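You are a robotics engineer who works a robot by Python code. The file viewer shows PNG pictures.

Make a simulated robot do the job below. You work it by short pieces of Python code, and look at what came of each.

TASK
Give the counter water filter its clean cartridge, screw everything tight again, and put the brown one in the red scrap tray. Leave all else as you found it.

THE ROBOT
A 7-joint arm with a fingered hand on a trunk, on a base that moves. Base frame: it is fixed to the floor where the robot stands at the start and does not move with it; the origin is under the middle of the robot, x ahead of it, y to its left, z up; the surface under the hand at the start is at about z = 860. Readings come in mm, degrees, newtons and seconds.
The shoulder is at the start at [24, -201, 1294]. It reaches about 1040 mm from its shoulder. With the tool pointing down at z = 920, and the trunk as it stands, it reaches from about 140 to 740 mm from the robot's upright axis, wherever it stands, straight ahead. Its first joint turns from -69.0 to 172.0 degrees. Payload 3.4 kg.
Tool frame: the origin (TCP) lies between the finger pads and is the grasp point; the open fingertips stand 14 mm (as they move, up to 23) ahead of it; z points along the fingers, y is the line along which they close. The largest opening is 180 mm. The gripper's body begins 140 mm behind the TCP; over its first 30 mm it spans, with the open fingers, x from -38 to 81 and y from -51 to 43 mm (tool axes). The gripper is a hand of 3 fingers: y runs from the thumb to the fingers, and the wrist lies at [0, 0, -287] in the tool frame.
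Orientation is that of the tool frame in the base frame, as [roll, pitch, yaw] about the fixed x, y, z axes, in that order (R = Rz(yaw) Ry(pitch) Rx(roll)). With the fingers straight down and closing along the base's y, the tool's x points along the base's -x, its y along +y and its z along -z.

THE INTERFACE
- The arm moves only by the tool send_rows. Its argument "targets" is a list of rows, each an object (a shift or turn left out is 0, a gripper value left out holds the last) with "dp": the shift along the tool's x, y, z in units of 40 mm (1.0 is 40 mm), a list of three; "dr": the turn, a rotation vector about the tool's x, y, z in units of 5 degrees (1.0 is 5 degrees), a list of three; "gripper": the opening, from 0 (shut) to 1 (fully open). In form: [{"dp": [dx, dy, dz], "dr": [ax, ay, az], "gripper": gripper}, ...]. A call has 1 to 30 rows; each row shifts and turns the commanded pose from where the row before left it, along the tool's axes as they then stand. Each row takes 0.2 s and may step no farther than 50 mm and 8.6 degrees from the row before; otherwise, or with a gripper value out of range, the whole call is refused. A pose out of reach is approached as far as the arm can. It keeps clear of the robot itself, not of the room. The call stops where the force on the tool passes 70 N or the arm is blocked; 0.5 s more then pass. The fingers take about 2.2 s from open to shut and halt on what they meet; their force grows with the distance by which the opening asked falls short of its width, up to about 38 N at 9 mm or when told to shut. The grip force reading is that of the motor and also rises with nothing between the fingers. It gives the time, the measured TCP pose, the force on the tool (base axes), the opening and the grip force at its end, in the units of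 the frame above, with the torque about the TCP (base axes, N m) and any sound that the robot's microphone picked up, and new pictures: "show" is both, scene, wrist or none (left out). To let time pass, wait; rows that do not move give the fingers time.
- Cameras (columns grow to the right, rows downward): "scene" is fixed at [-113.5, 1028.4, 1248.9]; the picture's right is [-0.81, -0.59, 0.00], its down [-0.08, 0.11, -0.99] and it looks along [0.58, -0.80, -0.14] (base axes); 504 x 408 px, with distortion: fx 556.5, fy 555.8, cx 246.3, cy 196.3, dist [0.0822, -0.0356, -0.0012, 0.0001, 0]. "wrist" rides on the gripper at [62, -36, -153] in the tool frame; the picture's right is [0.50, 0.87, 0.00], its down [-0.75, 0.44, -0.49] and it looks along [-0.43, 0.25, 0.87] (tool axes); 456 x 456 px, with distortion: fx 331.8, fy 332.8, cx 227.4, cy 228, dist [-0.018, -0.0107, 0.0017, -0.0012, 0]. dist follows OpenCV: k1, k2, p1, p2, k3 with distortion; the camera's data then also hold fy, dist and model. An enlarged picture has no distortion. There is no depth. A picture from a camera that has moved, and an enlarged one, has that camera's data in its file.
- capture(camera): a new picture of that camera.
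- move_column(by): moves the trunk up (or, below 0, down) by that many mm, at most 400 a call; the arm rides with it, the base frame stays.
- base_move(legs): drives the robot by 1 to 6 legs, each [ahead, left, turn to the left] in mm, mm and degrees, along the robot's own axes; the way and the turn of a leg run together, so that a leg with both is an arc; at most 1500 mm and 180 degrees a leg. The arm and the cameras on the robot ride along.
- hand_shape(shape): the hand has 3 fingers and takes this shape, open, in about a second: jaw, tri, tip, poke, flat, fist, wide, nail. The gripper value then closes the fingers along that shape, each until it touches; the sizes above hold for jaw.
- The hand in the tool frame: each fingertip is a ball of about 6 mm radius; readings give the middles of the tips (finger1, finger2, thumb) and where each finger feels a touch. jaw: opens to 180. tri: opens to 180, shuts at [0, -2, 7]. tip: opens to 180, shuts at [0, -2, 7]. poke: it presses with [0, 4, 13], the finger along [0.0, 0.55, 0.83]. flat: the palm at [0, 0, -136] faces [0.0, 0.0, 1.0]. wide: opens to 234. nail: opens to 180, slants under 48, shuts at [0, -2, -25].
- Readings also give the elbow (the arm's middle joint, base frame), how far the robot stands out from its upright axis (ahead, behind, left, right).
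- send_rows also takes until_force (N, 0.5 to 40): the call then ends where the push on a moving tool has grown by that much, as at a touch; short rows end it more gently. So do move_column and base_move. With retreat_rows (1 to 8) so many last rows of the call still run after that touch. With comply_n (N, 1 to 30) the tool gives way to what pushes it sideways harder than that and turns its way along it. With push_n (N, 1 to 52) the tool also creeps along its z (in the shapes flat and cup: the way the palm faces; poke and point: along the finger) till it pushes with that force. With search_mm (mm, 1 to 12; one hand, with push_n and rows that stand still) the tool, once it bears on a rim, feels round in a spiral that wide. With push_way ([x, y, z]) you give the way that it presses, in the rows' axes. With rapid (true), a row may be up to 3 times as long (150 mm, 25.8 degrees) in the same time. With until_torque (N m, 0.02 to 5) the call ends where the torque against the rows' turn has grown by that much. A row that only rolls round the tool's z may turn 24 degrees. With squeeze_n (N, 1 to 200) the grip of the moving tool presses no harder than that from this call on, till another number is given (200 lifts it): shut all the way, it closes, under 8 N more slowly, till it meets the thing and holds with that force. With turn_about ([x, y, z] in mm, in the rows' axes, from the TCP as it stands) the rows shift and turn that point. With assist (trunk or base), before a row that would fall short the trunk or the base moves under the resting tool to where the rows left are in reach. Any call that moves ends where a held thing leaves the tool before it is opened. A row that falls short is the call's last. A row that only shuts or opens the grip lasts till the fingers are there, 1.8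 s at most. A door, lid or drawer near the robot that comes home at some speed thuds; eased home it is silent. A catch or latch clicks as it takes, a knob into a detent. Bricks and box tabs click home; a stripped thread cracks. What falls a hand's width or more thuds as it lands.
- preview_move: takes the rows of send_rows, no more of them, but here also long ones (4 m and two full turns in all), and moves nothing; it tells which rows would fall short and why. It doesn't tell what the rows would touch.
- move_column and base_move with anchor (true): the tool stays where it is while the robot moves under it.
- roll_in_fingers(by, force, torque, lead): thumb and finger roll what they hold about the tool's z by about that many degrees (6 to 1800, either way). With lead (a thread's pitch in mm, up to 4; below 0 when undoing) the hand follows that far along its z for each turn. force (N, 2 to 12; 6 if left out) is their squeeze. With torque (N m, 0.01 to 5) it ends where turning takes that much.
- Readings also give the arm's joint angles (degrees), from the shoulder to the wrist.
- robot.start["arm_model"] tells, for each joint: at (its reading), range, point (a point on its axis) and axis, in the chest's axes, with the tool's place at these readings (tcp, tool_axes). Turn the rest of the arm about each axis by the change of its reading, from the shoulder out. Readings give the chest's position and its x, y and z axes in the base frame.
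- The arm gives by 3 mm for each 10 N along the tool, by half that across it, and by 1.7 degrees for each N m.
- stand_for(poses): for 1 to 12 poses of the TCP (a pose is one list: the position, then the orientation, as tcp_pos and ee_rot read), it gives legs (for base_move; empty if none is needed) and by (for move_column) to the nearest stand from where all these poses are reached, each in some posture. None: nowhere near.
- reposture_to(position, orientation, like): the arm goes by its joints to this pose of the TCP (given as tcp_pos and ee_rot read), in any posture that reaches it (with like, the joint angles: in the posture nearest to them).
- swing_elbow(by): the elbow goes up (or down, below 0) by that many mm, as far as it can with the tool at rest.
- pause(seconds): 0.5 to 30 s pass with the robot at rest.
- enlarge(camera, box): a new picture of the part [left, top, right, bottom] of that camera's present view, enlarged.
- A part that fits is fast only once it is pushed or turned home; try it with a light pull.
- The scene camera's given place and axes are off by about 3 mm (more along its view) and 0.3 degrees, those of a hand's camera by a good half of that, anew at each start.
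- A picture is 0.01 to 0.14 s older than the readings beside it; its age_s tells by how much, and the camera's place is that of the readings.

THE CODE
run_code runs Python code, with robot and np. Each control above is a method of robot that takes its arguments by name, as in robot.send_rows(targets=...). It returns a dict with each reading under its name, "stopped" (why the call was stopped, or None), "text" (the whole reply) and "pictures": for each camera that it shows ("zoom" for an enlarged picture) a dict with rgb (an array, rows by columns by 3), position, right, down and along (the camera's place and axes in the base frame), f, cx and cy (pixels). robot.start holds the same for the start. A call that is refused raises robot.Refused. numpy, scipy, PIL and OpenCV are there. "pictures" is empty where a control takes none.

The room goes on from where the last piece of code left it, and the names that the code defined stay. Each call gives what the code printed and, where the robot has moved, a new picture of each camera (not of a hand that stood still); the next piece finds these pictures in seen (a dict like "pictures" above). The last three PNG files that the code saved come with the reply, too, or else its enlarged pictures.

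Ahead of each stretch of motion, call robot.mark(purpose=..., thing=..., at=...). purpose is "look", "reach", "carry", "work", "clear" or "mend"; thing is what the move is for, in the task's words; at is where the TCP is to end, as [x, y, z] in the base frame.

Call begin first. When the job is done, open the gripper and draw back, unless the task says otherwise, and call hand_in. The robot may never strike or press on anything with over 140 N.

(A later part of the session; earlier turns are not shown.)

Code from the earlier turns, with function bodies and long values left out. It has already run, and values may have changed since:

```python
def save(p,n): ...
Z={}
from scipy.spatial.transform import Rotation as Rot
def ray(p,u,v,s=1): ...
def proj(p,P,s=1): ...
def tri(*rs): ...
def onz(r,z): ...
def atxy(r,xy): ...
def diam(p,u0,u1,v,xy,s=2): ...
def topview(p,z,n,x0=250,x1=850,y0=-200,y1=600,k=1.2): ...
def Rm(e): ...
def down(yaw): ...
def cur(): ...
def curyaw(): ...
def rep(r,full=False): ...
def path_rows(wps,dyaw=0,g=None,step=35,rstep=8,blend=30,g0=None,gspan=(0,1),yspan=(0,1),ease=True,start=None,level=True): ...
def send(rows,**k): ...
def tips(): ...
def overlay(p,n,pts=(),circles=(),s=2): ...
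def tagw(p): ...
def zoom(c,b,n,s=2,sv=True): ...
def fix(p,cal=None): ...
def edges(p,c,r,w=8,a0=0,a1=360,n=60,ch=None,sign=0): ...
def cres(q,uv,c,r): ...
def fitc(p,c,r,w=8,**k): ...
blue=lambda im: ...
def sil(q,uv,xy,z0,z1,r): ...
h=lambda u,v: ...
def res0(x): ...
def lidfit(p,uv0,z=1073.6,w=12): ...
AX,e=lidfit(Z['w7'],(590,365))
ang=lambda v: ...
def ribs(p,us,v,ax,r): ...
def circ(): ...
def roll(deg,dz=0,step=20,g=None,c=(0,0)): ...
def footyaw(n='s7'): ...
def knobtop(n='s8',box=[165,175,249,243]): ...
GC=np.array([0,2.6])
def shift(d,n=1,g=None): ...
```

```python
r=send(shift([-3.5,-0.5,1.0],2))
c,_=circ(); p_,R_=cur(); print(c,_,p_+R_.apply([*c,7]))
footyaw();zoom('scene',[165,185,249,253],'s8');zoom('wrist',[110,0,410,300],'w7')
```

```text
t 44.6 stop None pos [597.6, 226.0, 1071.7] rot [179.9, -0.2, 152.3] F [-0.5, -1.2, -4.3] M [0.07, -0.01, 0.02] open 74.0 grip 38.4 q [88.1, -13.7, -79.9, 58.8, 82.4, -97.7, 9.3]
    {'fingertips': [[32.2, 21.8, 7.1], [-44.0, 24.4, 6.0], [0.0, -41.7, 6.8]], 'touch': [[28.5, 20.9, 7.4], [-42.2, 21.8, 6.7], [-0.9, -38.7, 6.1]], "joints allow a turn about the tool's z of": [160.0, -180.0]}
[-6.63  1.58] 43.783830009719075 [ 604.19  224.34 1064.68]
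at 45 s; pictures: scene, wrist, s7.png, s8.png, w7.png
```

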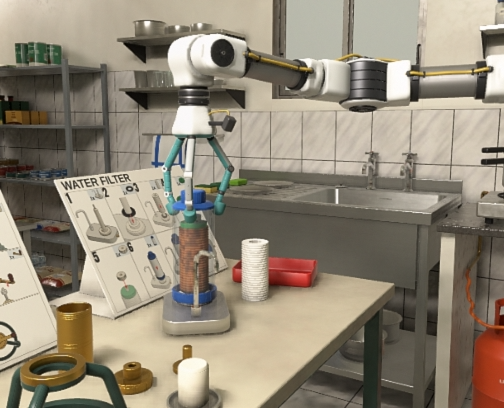

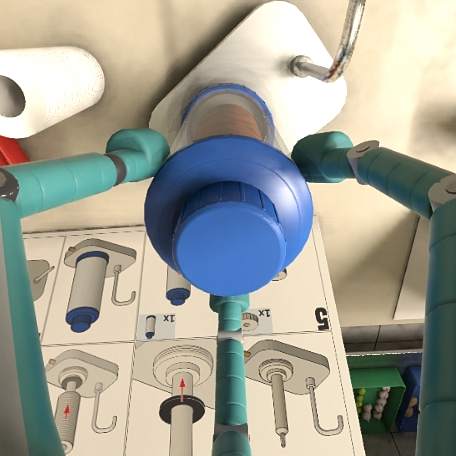

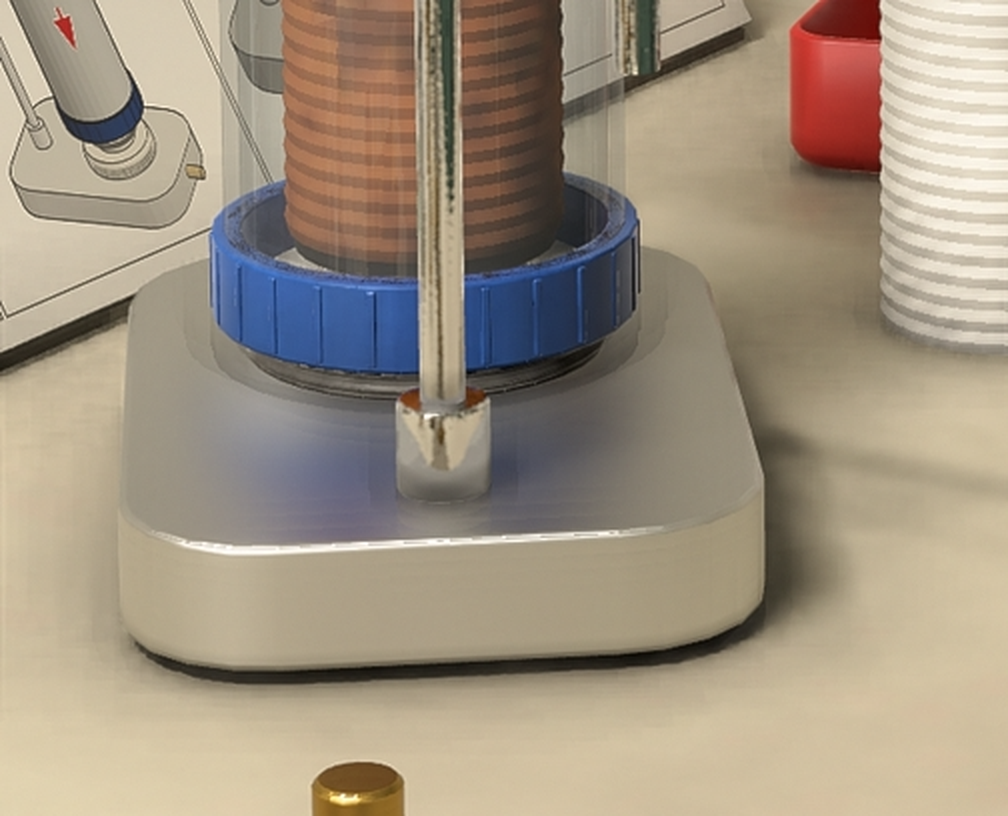

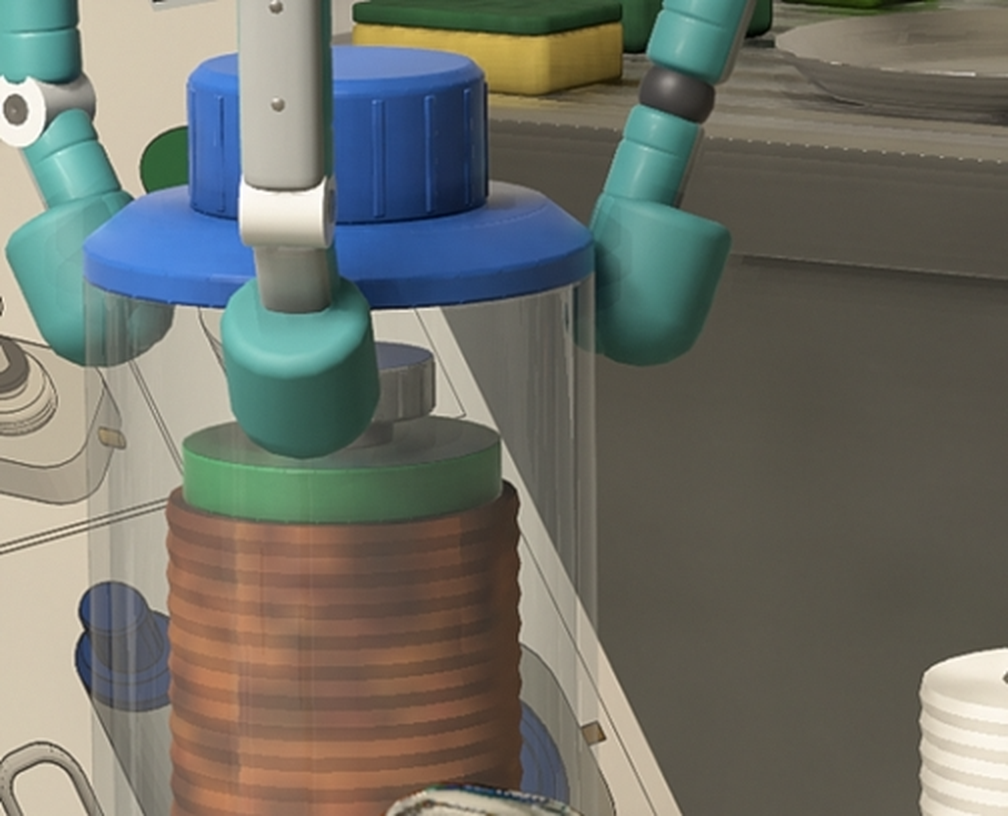

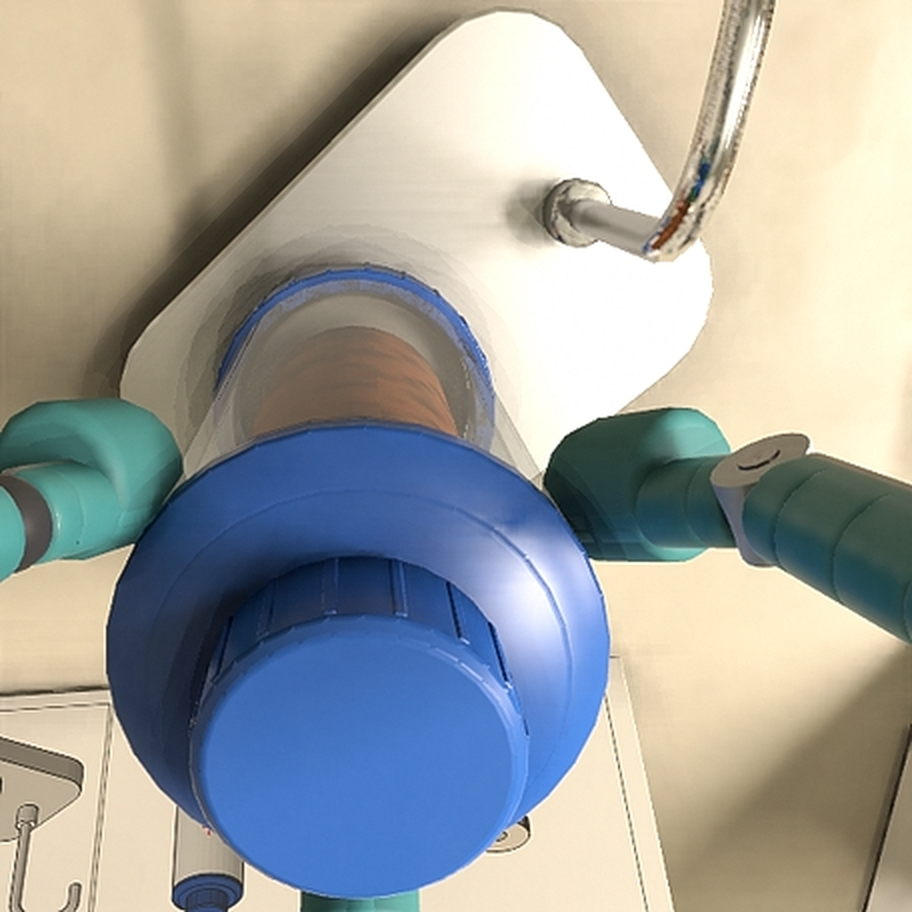

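```python
robot.mark(purpose='work',thing='filter housing (unscrew)',at=[608,222,1075])
GC=np.array([-6.3,1.6])
r=send(roll(80,dz=1.0,step=16,c=GC),until_torque=0.4)
c,_=circ(); p_,R_=cur(); print(c,_,p_+R_.apply([*c,7]))
if np.hypot(*r['contact_force'][:2])<3.5 and not r['stopped']:
    r=send(roll(88,dz=1.2,step=16,c=GC),until_torque=0.4)
    c,_=circ(); p_,R_=cur(); print(c,_,p_+R_.apply([*c,7]))
footyaw();zoom('scene',[165,185,249,253],'s8')
```

```text
t 46.1 stop None pos [602.0, 218.1, 1072.3] rot [179.9, 0.0, -127.6] F [2.6, 0.1, -6.5] M [0.03, 0.01, -0.06] open 74.0 grip 38.3 q [88.9, -12.6, -81.0, 59.4, 84.0, -97.2, -70.8]
    {'fingertips': [[32.3, 20.4, 7.3], [-42.7, 24.7, 7.0], [0.0, -41.7, 6.8]], 'touch': [[29.8, 19.9, 7.4], [-40.5, 23.1, 6.9], [-1.0, -39.1, 5.4]], "joints allow a turn about the tool's z of": [240.0, -100.0]}
[-6.43  1.09] 43.27494986595852 [ 605.05  223.87 1065.3 ]
t 48.0 stop None pos [609.4, 219.9, 1077.2] rot [-179.8, -0.1, -39.5] F [0.1, 0.0, -2.7] M [0.01, 0.04, 0.01] open 74.0 grip 38.0 q [88.9, -14.1, -82.3, 55.8, 83.9, -95.6, -160.9]
    {'fingertips': [[34.3, 19.8, 7.4], [-40.6, 26.4, 6.2], [-0.8, -40.3, 6.1]], 'touch': [[30.9, 18.6, 7.5], [-39.2, 25.1, 6.3], [-1.0, -38.1, 5.6]], "joints allow a turn about the tool's z of": [330.0, -10.0]}
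[-4.97  2.44] 42.93863458210685 [ 604.04  221.19 1070.18]
at 48 s; pictures: scene, wrist, s7.png, s8.png
```

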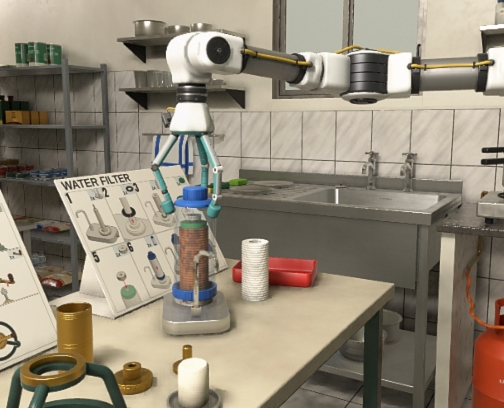

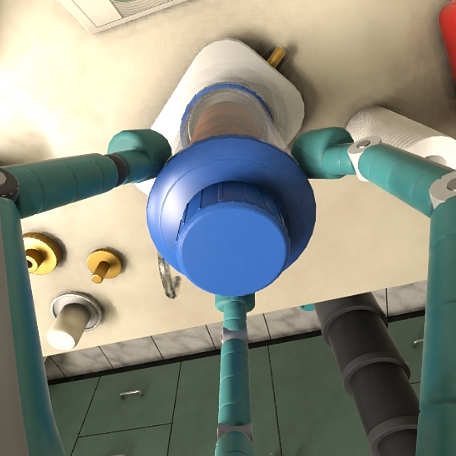

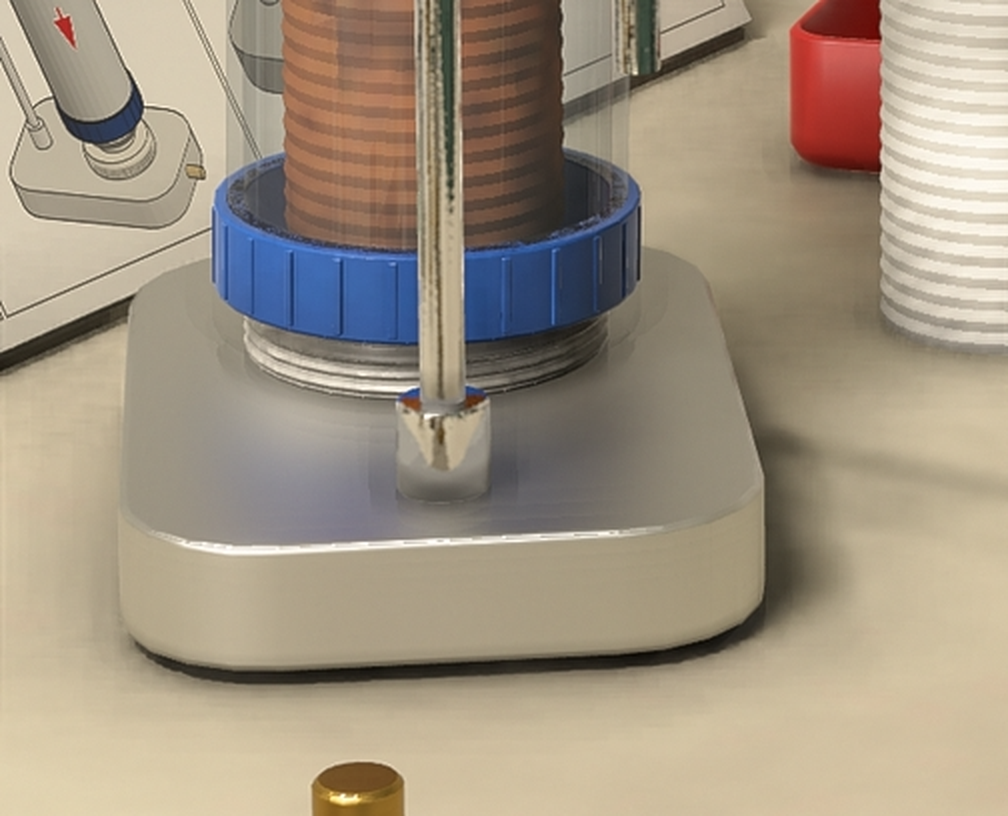

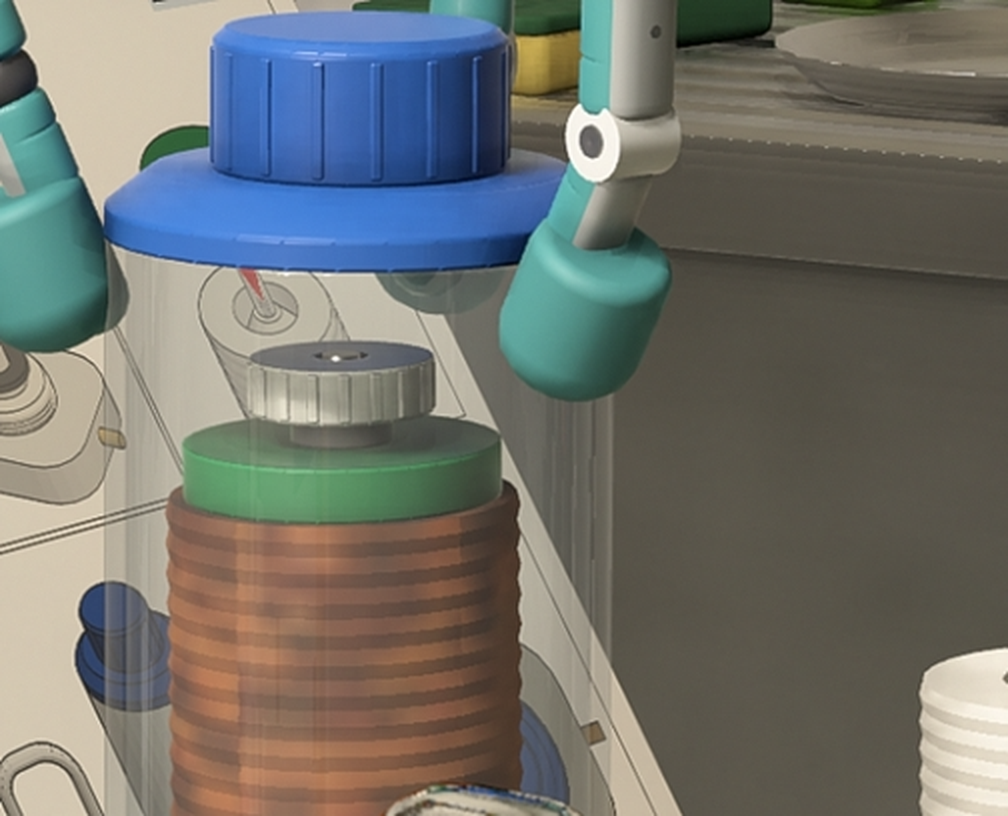

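```python
p_,R_=cur()
HS=np.array([412.,22.])
robot.mark(purpose='carry',thing='filter housing (to the counter)',at=[*HS,1037])
rows=path_rows([[p_[0],p_[1],1290],[HS[0]+15,HS[1]+15,1260],[*HS,1180],[*HS,1047]],dyaw=-100,step=38,blend=32,yspan=(.3,.85))
print(len(rows),robot.preview_move(targets=rows[:30])['text'])
```

```text
24 every row is in reach
fingertips at the last pose, as now bent (base frame): [[372.0, 17.0, 1041.0], [425.0, 70.0, 1041.0], [437.0, -7.0, 1042.0]]
at 48 s; pictures: scene, wrist
```

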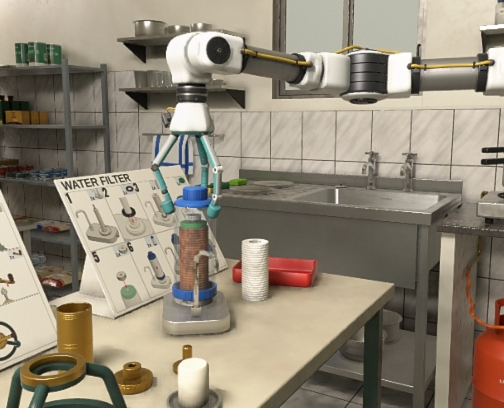

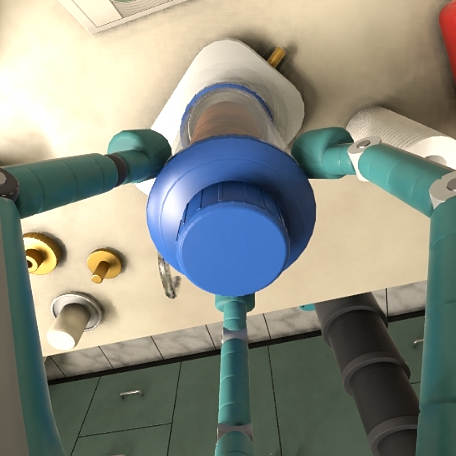

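```python
r=send(rows)
if not r['stopped']:
    r=send(shift([0,0,-18],9),until_force=3)
zoom('scene',[240,180,400,340],'s8')
```

```text
t 50.9 stop None pos [607.6, 218.9, 1257.3] rot [-179.9, -0.1, -39.5] F [-0.5, 0.5, -3.5] M [-0.03, -0.02, 0.02] open 73.5 grip 38.3 q [109.9, -21.8, -82.3, 35.7, 100.3, -104.5, -170.3]
    {'fingertips': [[32.8, 20.3, 6.7], [-41.5, 26.7, 6.7], [-0.8, -40.3, 6.1]], 'touch': [[30.4, 20.2, 7.1], [-40.3, 25.0, 6.7], [-1.1, -37.8, 6.2]], 'out of reach, approached as far as the arm can': 'row 7 (row 7: joint 2, 7 at its end (1 is at the shoulder); short by 10.0 mm and 0.0 degrees)', "joints allow a turn about the tool's z of": [340.0, 0.0]}
t 53.4 stop None pos [608.0, 218.8, 1239.5] rot [-179.9, -0.1, -39.5] F [0.3, -0.1, -2.8] M [0.0, -0.02, 0.02] open 73.6 grip 38.1 q [108.4, -19.2, -84.1, 41.5, 101.3, -102.3, -167.6]
    {'fingertips': [[32.8, 20.3, 6.7], [-41.2, 26.2, 7.0], [-0.8, -40.3, 6.1]], 'touch': [[30.5, 20.6, 7.5], [-40.0, 24.3, 6.9], [-0.9, -38.0, 5.8]], "joints allow a turn about the tool's z of": [340.0, 0.0]}
at 53 s; pictures: scene, wrist, s8.png
```

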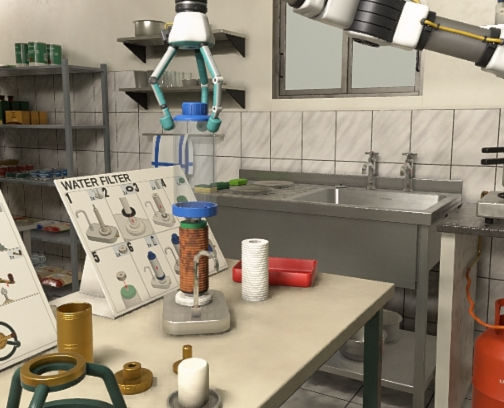

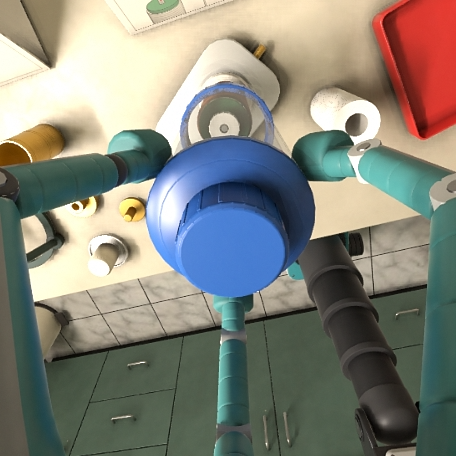

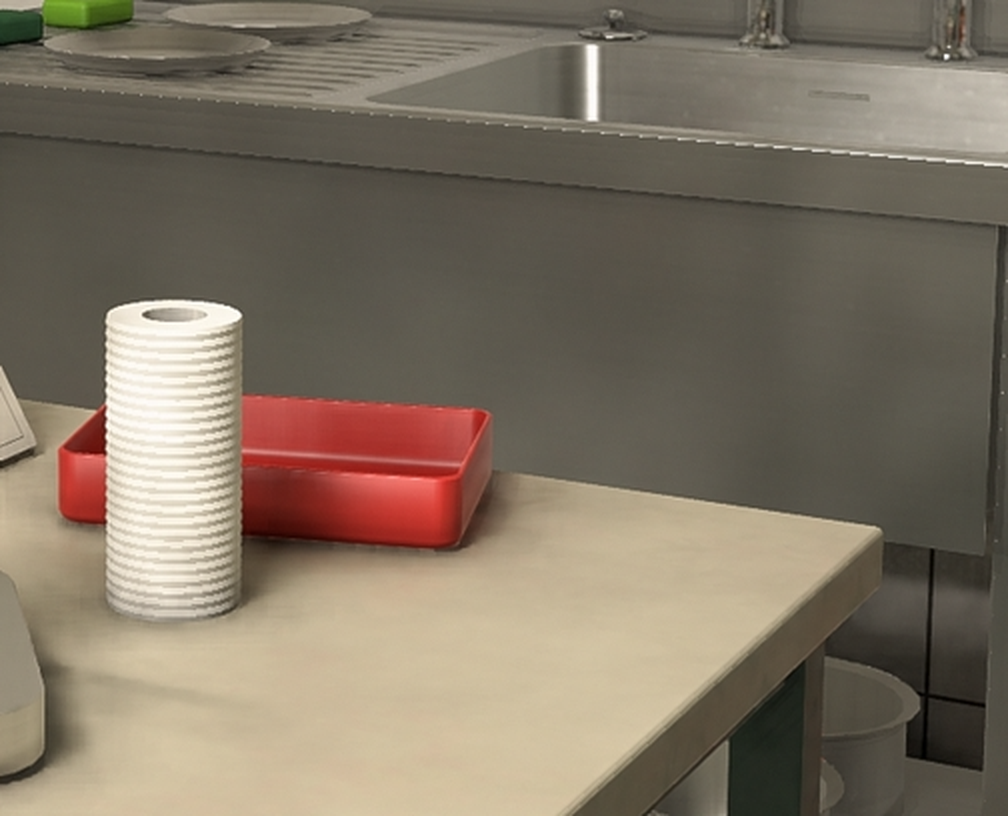

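```python
def short(r): return any('out of reach' in k for k in r)
def send(rows,**k):
    for i in range(0,len(rows),30):
        r=rep(robot.send_rows(targets=rows[i:i+30],**k))
        r['bad']=bool(r['stopped']) or short(r)
        if r['bad']: break
    return r
p_,R_=cur()
rows=path_rows([[p_[0]-2,p_[1]-2,1262],[HS[0]+20,HS[1]+20,1250],[*HS,1170],[*HS,1047]],dyaw=-110,step=36,blend=40,yspan=(0,.85))
print(len(rows),robot.preview_move(targets=rows[:30])['text'])
P=p_.copy();R=R_
for w in rows[:5]: P=P+R.apply(np.array(w['dp'])*40); R=R*Rot.from_rotvec(np.array(w['dr'])*5,degrees=True); print(P)
```

```text
18 every row is in reach
fingertips at the last pose, as now bent (base frame): [[373.0, 25.0, 1039.0], [435.0, 67.0, 1039.0], [432.0, -11.0, 1040.0]]
[ 606.43  217.23 1254.32]
[ 589.42  200.14 1260.86]
[ 570.19  180.83 1259.53]
[ 550.96  161.51 1258.2 ]
[ 531.74  142.2  1256.88]
at 53 s; pictures: scene, wrist
```

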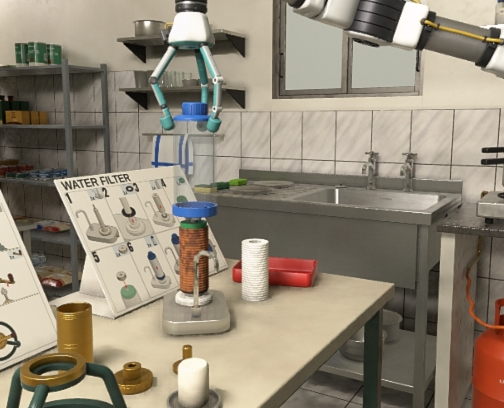

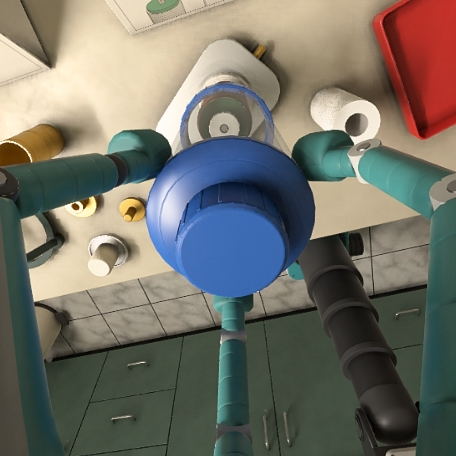

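```python
r=send(rows)
if not r['bad']:
    r=send(shift([0,0,-18],9),until_force=3)
zoom('scene',[240,180,420,360],'s8')
```

```text
t 58.2 stop None pos [411.9, 23.0, 1045.4] rot [179.9, 0.1, -149.8] F [0.1, 0.8, -2.7] M [0.01, 0.02, -0.05] open 72.8 grip 38.8 q [108.6, 23.7, -105.8, 127.4, 98.4, -73.7, -20.1]
    {'fingertips': [[31.7, 21.9, 6.7], [-43.4, 27.8, 6.4], [-0.2, -38.8, 6.2]], 'touch': [[29.2, 21.2, 7.0], [-40.9, 25.6, 6.5], [-0.4, -37.6, 6.2]], "joints allow a turn about the tool's z of": [240.0, -150.0]}
t 60.3 stop stopped in row 8: the force on the tool changed by as much as was asked; the commanded pose now lies on the row's line, as far along as the tool got pos [410.7, 23.8, 1035.4] rot [179.9, 0.1, -149.8] F [1.3, 0.6, -1.6] M [-0.06, 0.03, -0.01] open 72.8 grip 38.2 q [107.5, 23.6, -106.5, 127.4, 96.9, -73.2, -19.7]
    {'fingertips': [[30.4, 23.0, 5.8], [-44.2, 26.1, 7.0], [-0.2, -38.8, 6.2]], 'touch': [[27.9, 22.3, 5.9], [-42.0, 24.8, 6.6], [-1.2, -36.5, 6.9]], "joints allow a turn about the tool's z of": [190.0, -150.0], 'stopped in row 8': "the force on the tool changed by as much as was asked; the commanded pose now lies on the row's line, as far along as the tool got"}
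at 60 s; pictures: scene, wrist, s8.png
```

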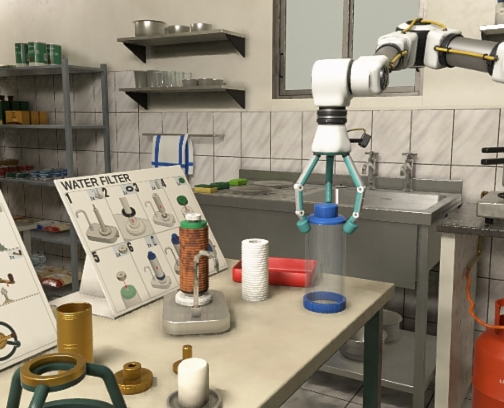

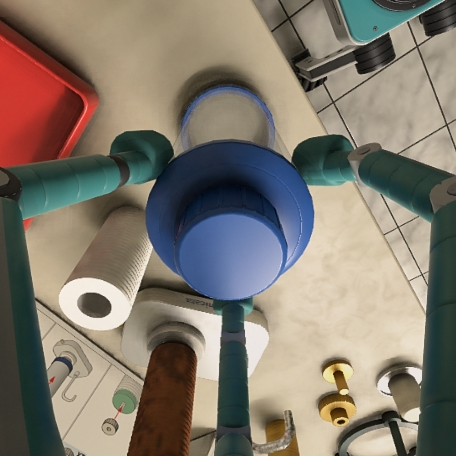

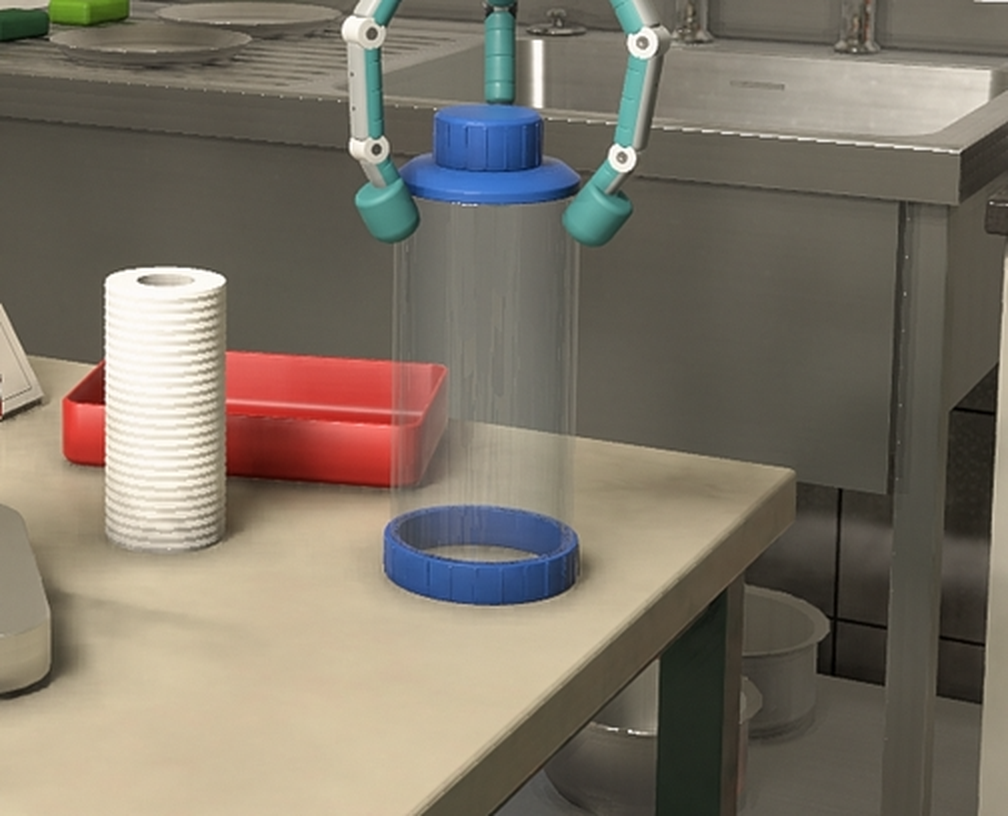

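```python
robot.mark(purpose='clear',thing='filter housing',at=[411,24,1035])
r=rep(robot.hand_shape(shape='tip'))
zoom('scene',[160,195,230,252],'s8');zoom('scene',[285,190,365,320],'s9'); zoom('scene',[150,265,255,350],'s7')
```

```text
t 61.2 stop None pos [410.7, 23.9, 1035.0] rot [179.9, 0.2, -149.8] F [0.0, 0.5, 0.0] M [-0.02, 0.01, -0.03] open 176.9 grip 0.0 q [107.5, 23.6, -106.6, 127.4, 96.8, -73.2, -19.7]
    {'fingertips': [[82.2, 47.9, 8.1], [-79.3, 45.2, 7.6], [0.1, -93.9, 7.8]]}
at 61 s; pictures: scene, wrist, s8.png, s9.png, s7.png
```

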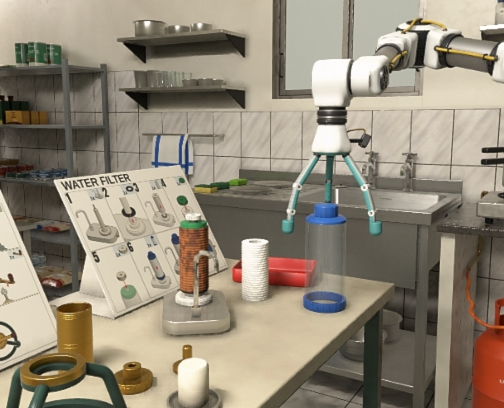

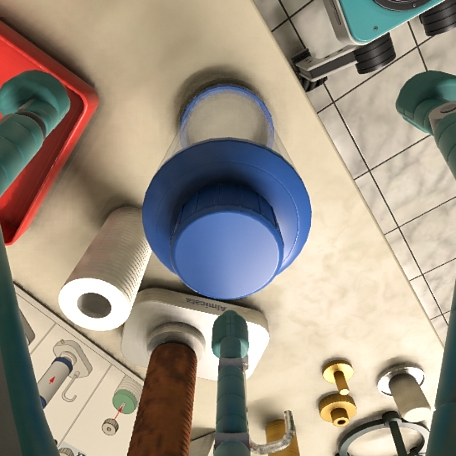

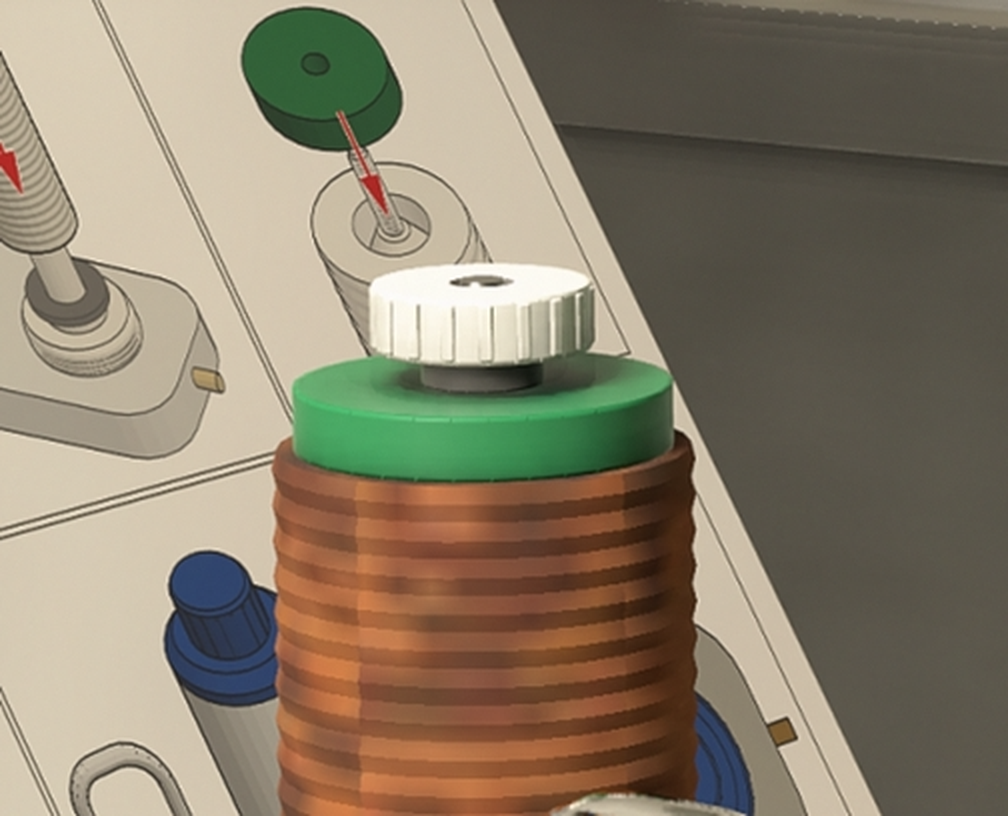

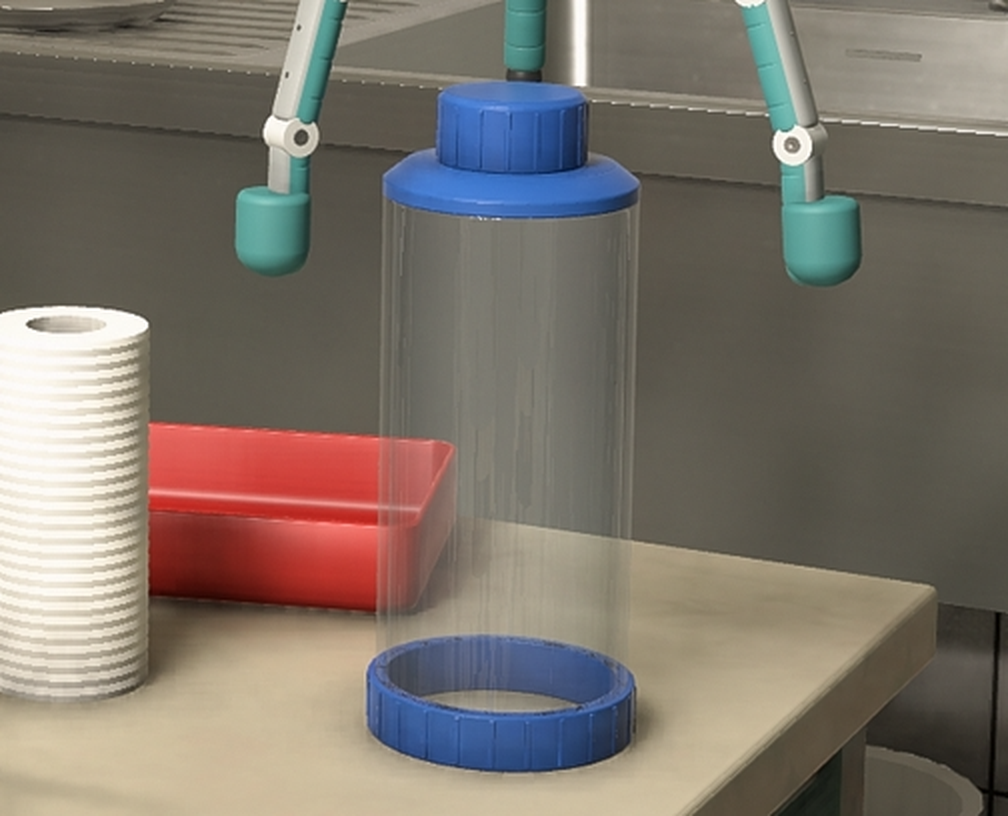

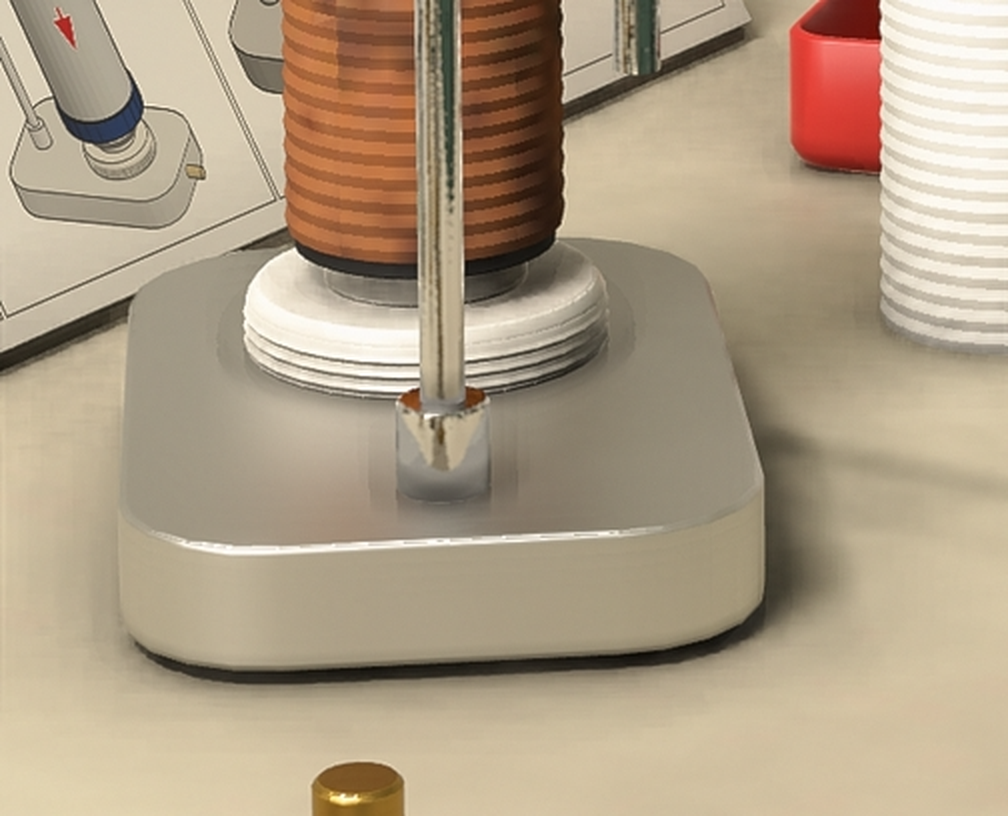

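```python
Z['nut0']=Z['s8']; Z['foot1']=Z['s7']
zoom('wrist',[130,130,330,330],'wh',sv=False)
HSm,e=lidfit(Z['wh'],(445,400),z=1073.6-28); print('housing',HSm,e)
robot.mark(purpose='reach',thing='nut',at=[604,224,1066])
p_,R_=cur()
rows=path_rows([[p_[0]+5,p_[1]+5,1125],[604,224,1125],[604,224,1092]],dyaw=-108,g=52,gspan=(.3,.9),step=36,blend=35,yspan=(.1,1))
r=send(rows)
zoom('wrist',[170,130,290,250],'w7');zoom('scene',[150,170,240,243],'s8')
```

```text
housing [416.85  27.42] 2.929723987856606
t 65.4 stop None pos [604.8, 224.5, 1093.8] rot [-179.8, 0.0, 102.2] F [-0.8, -0.6, -0.6] M [-0.03, 0.02, 0.01] open 51.9 grip 0.1 q [108.4, -17.3, -108.5, 52.7, 118.2, -82.4, 53.1]
    {'fingertips': [[27.9, 16.1, 7.4], [-28.4, 16.2, 6.6], [-0.2, -31.3, 8.1]], "joints allow a turn about the tool's z of": [120.0, -220.0]}
at 65 s; pictures: scene, wrist, w7.png, s8.png
```

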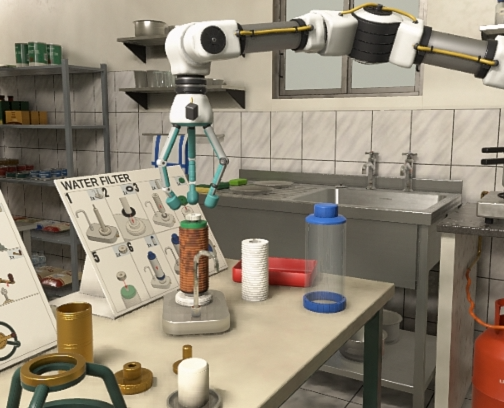

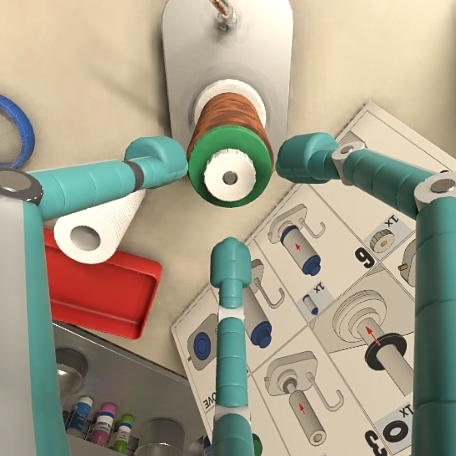

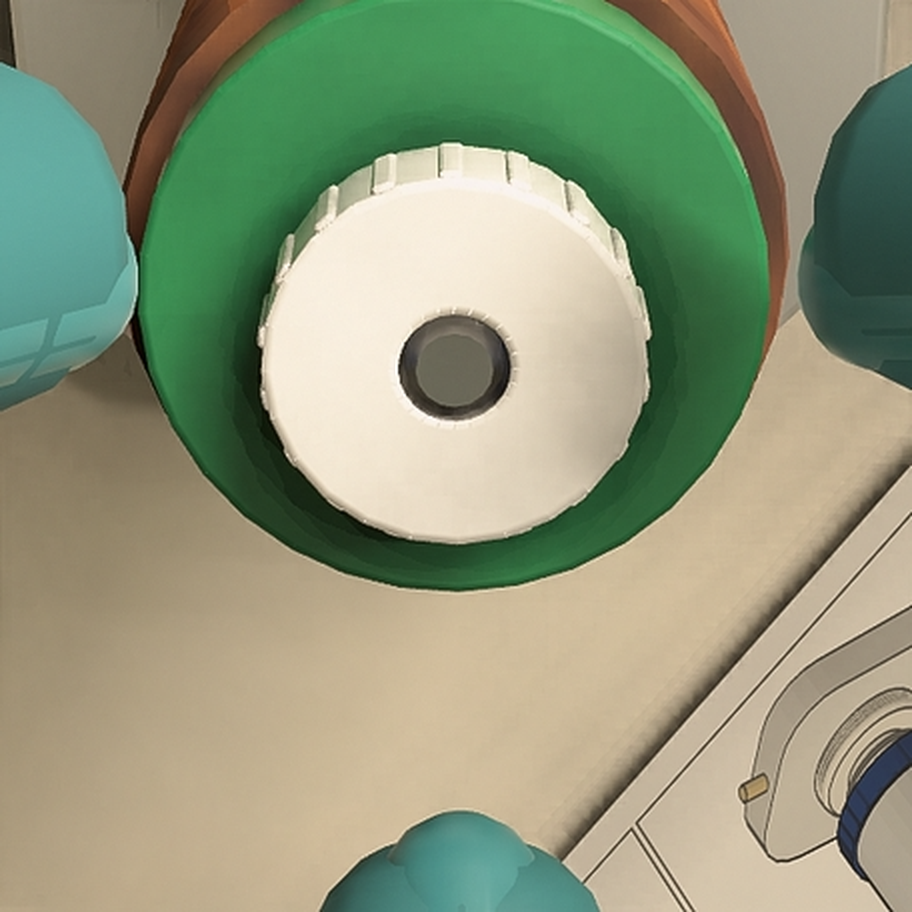

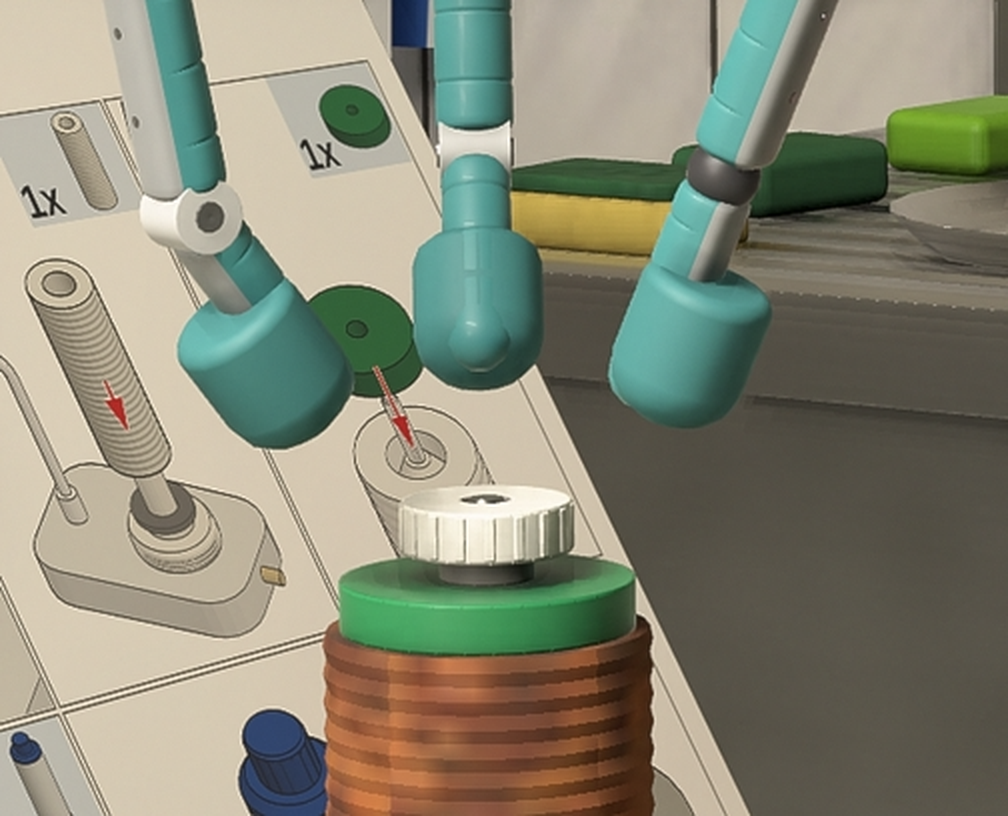

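```python
N=tri(ray(fix(Z['w7']),454,367,2),ray(fix(Z['nut0']),481,282,2)); print(N)
AX=N[0][:2]
q=fix(Z['nut0'])
for n,u0,u1,v in [('nut top',369,594,286),('nut bot',371,595,342),('neck bot',421,543,379),('green top',293,671,386),('green bot',295,673,445),('cart top',275,690,448)]:
    print(n,diam(q,u0,u1,v,AX),atxy(ray(q,(u0+u1)/2,v,2),AX))
green=lambda im:im[...,1]-im[...,0]
c,rr,uv,e=fitc(Z['w7'],[*AX,1063.5],4.3,w=6,sign=1); print('hole',c,rr,e)
c2,rr,uv,e=fitc(Z['w7'],[*AX,1049],26,w=8,ch=green,sign=-1,a0=-160,a1=60); print('green',c2,rr,e)
p_,R_=cur(); print('tool frame',R_.inv().apply(c-p_),R_.inv().apply(c2-p_))
print(proj(fix(Z['s8']),tips(),2),proj(fix(Z['w7']),tips(),2))
```

```text
(array([ 603.5,  223.2, 1061.7]), [0.1, 0.1])
nut top 30.7 [ 603.4  223.1 1061.1]
nut bot 30.5 [ 603.3  223.1 1053.4]
neck bot 16.6 [ 603.5  223.2 1048.2]
green top 51.4 [ 603.5  223.2 1047.3]
green bot 51.5 [ 603.3  223.1 1039. ]
cart top 56.6 [ 603.5  223.2 1038.6]
hole [ 603.14  223.79 1063.5 ] 4.340214083228332 0.04322776105408628
green [ 603.32  223.52 1049.  ] 25.81934746764552 0.21155148602891713
tool frame [-0.35 -1.67 30.31] [-0.64 -1.5  44.81]
[[311.77 376.78]
 [473.64 329.24]
 [633.71 375.28]] [[904.05 272.18]
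 [473.59 897.99]
 [ 71.68 277.56]]
at 65 s; pictures: none, as the robot has not moved
```

```python
AX=np.array([603.4,223.4])
d=np.array([-.5,-1.7,26.6])
r=send([{'dp':(d*f/40).tolist(),'gripper':g/180} for f,g in((.3,48),(.4,44),(.3,40))])
robot.mark(purpose='work',thing='nut (unscrew)',at=[*AX,1066])
r=rep(robot.roll_in_fingers(by=-180,force=9,lead=-1.5),True)
zoom('wrist',[170,130,290,250],'w7');zoom('scene',[160,195,230,252],'s8')
```

```text
t 66.6 stop None pos [603.6, 220.8, 1072.9] rot [179.7, 0.0, 102.1] F [-1.6, -2.1, 12.4] M [0.17, -0.07, 0.06] open 38.8 grip 0.1 q [107.6, -16.5, -109.0, 54.7, 117.1, -80.8, 54.1]
    {'fingertips': [[13.9, 7.0, 3.4], [-24.7, 13.5, 8.6], [-0.1, -27.3, 7.5]], 'touch': [[13.3, 8.4, 11.4], None, None], "joints allow a turn about the tool's z of": [120.0, -230.0]}
t 69.8 stop the jaws are shut, and hold nothing pos [602.5, 222.0, 1076.5] rot [180.0, -0.2, 102.2] F [0.5, -0.2, 1.1] M [0.02, 0.01, 0.0] open 0.1 grip 9.0 q [108.1, -16.1, -108.4, 55.3, 117.3, -81.2, 54.5]
    {'mean force': [-0.02, 0.37, 2.08], 'fingertips': [[3.0, 3.3, 7.5], [-5.2, 2.9, 6.7], [0.8, -3.7, 7.0]], 'fingers rolled': 0.0, 'strokes': 0}
clock: 69.8
tcp_pos: [602.5, 222.0, 1076.5]
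ee_rot: [180.0, -0.2, 102.2]
contact_force: [0.5, -0.2, 1.1]
mean force: [-0.02, 0.37, 2.08]
moment: [0.02, 0.01, 0.0]
opening: 0.1
gripper_force: 9.0
shape: tip
fingertips: [[3.0, 3.3, 7.5], [-5.2, 2.9, 6.7], [0.8, -3.7, 7.0]]
joint angles: [108.1, -16.1, -108.4, 55.3, 117.3, -81.2, 54.5]
elbow: [372.0, -66.0, 1405.7]
trunk travel left (down, up): [-412.0, 130.0]
robot x, y, heading: [-1.7, -1.0, 0.1]
stands out: [650.0, 260.0, 299.0, 275.0]
chest position: [7.4, -1.7, 1305.0]
chest axes: [[0.9999, 0.0, -0.0148], [0.0, 1.0, 0.0005], [0.0148, -0.0005, 0.9999]]
fingers rolled: 0.0
strokes: 0
stopped: the jaws are shut, and hold nothing
at 70 s; pictures: scene, wrist, w7.png, s8.png
```

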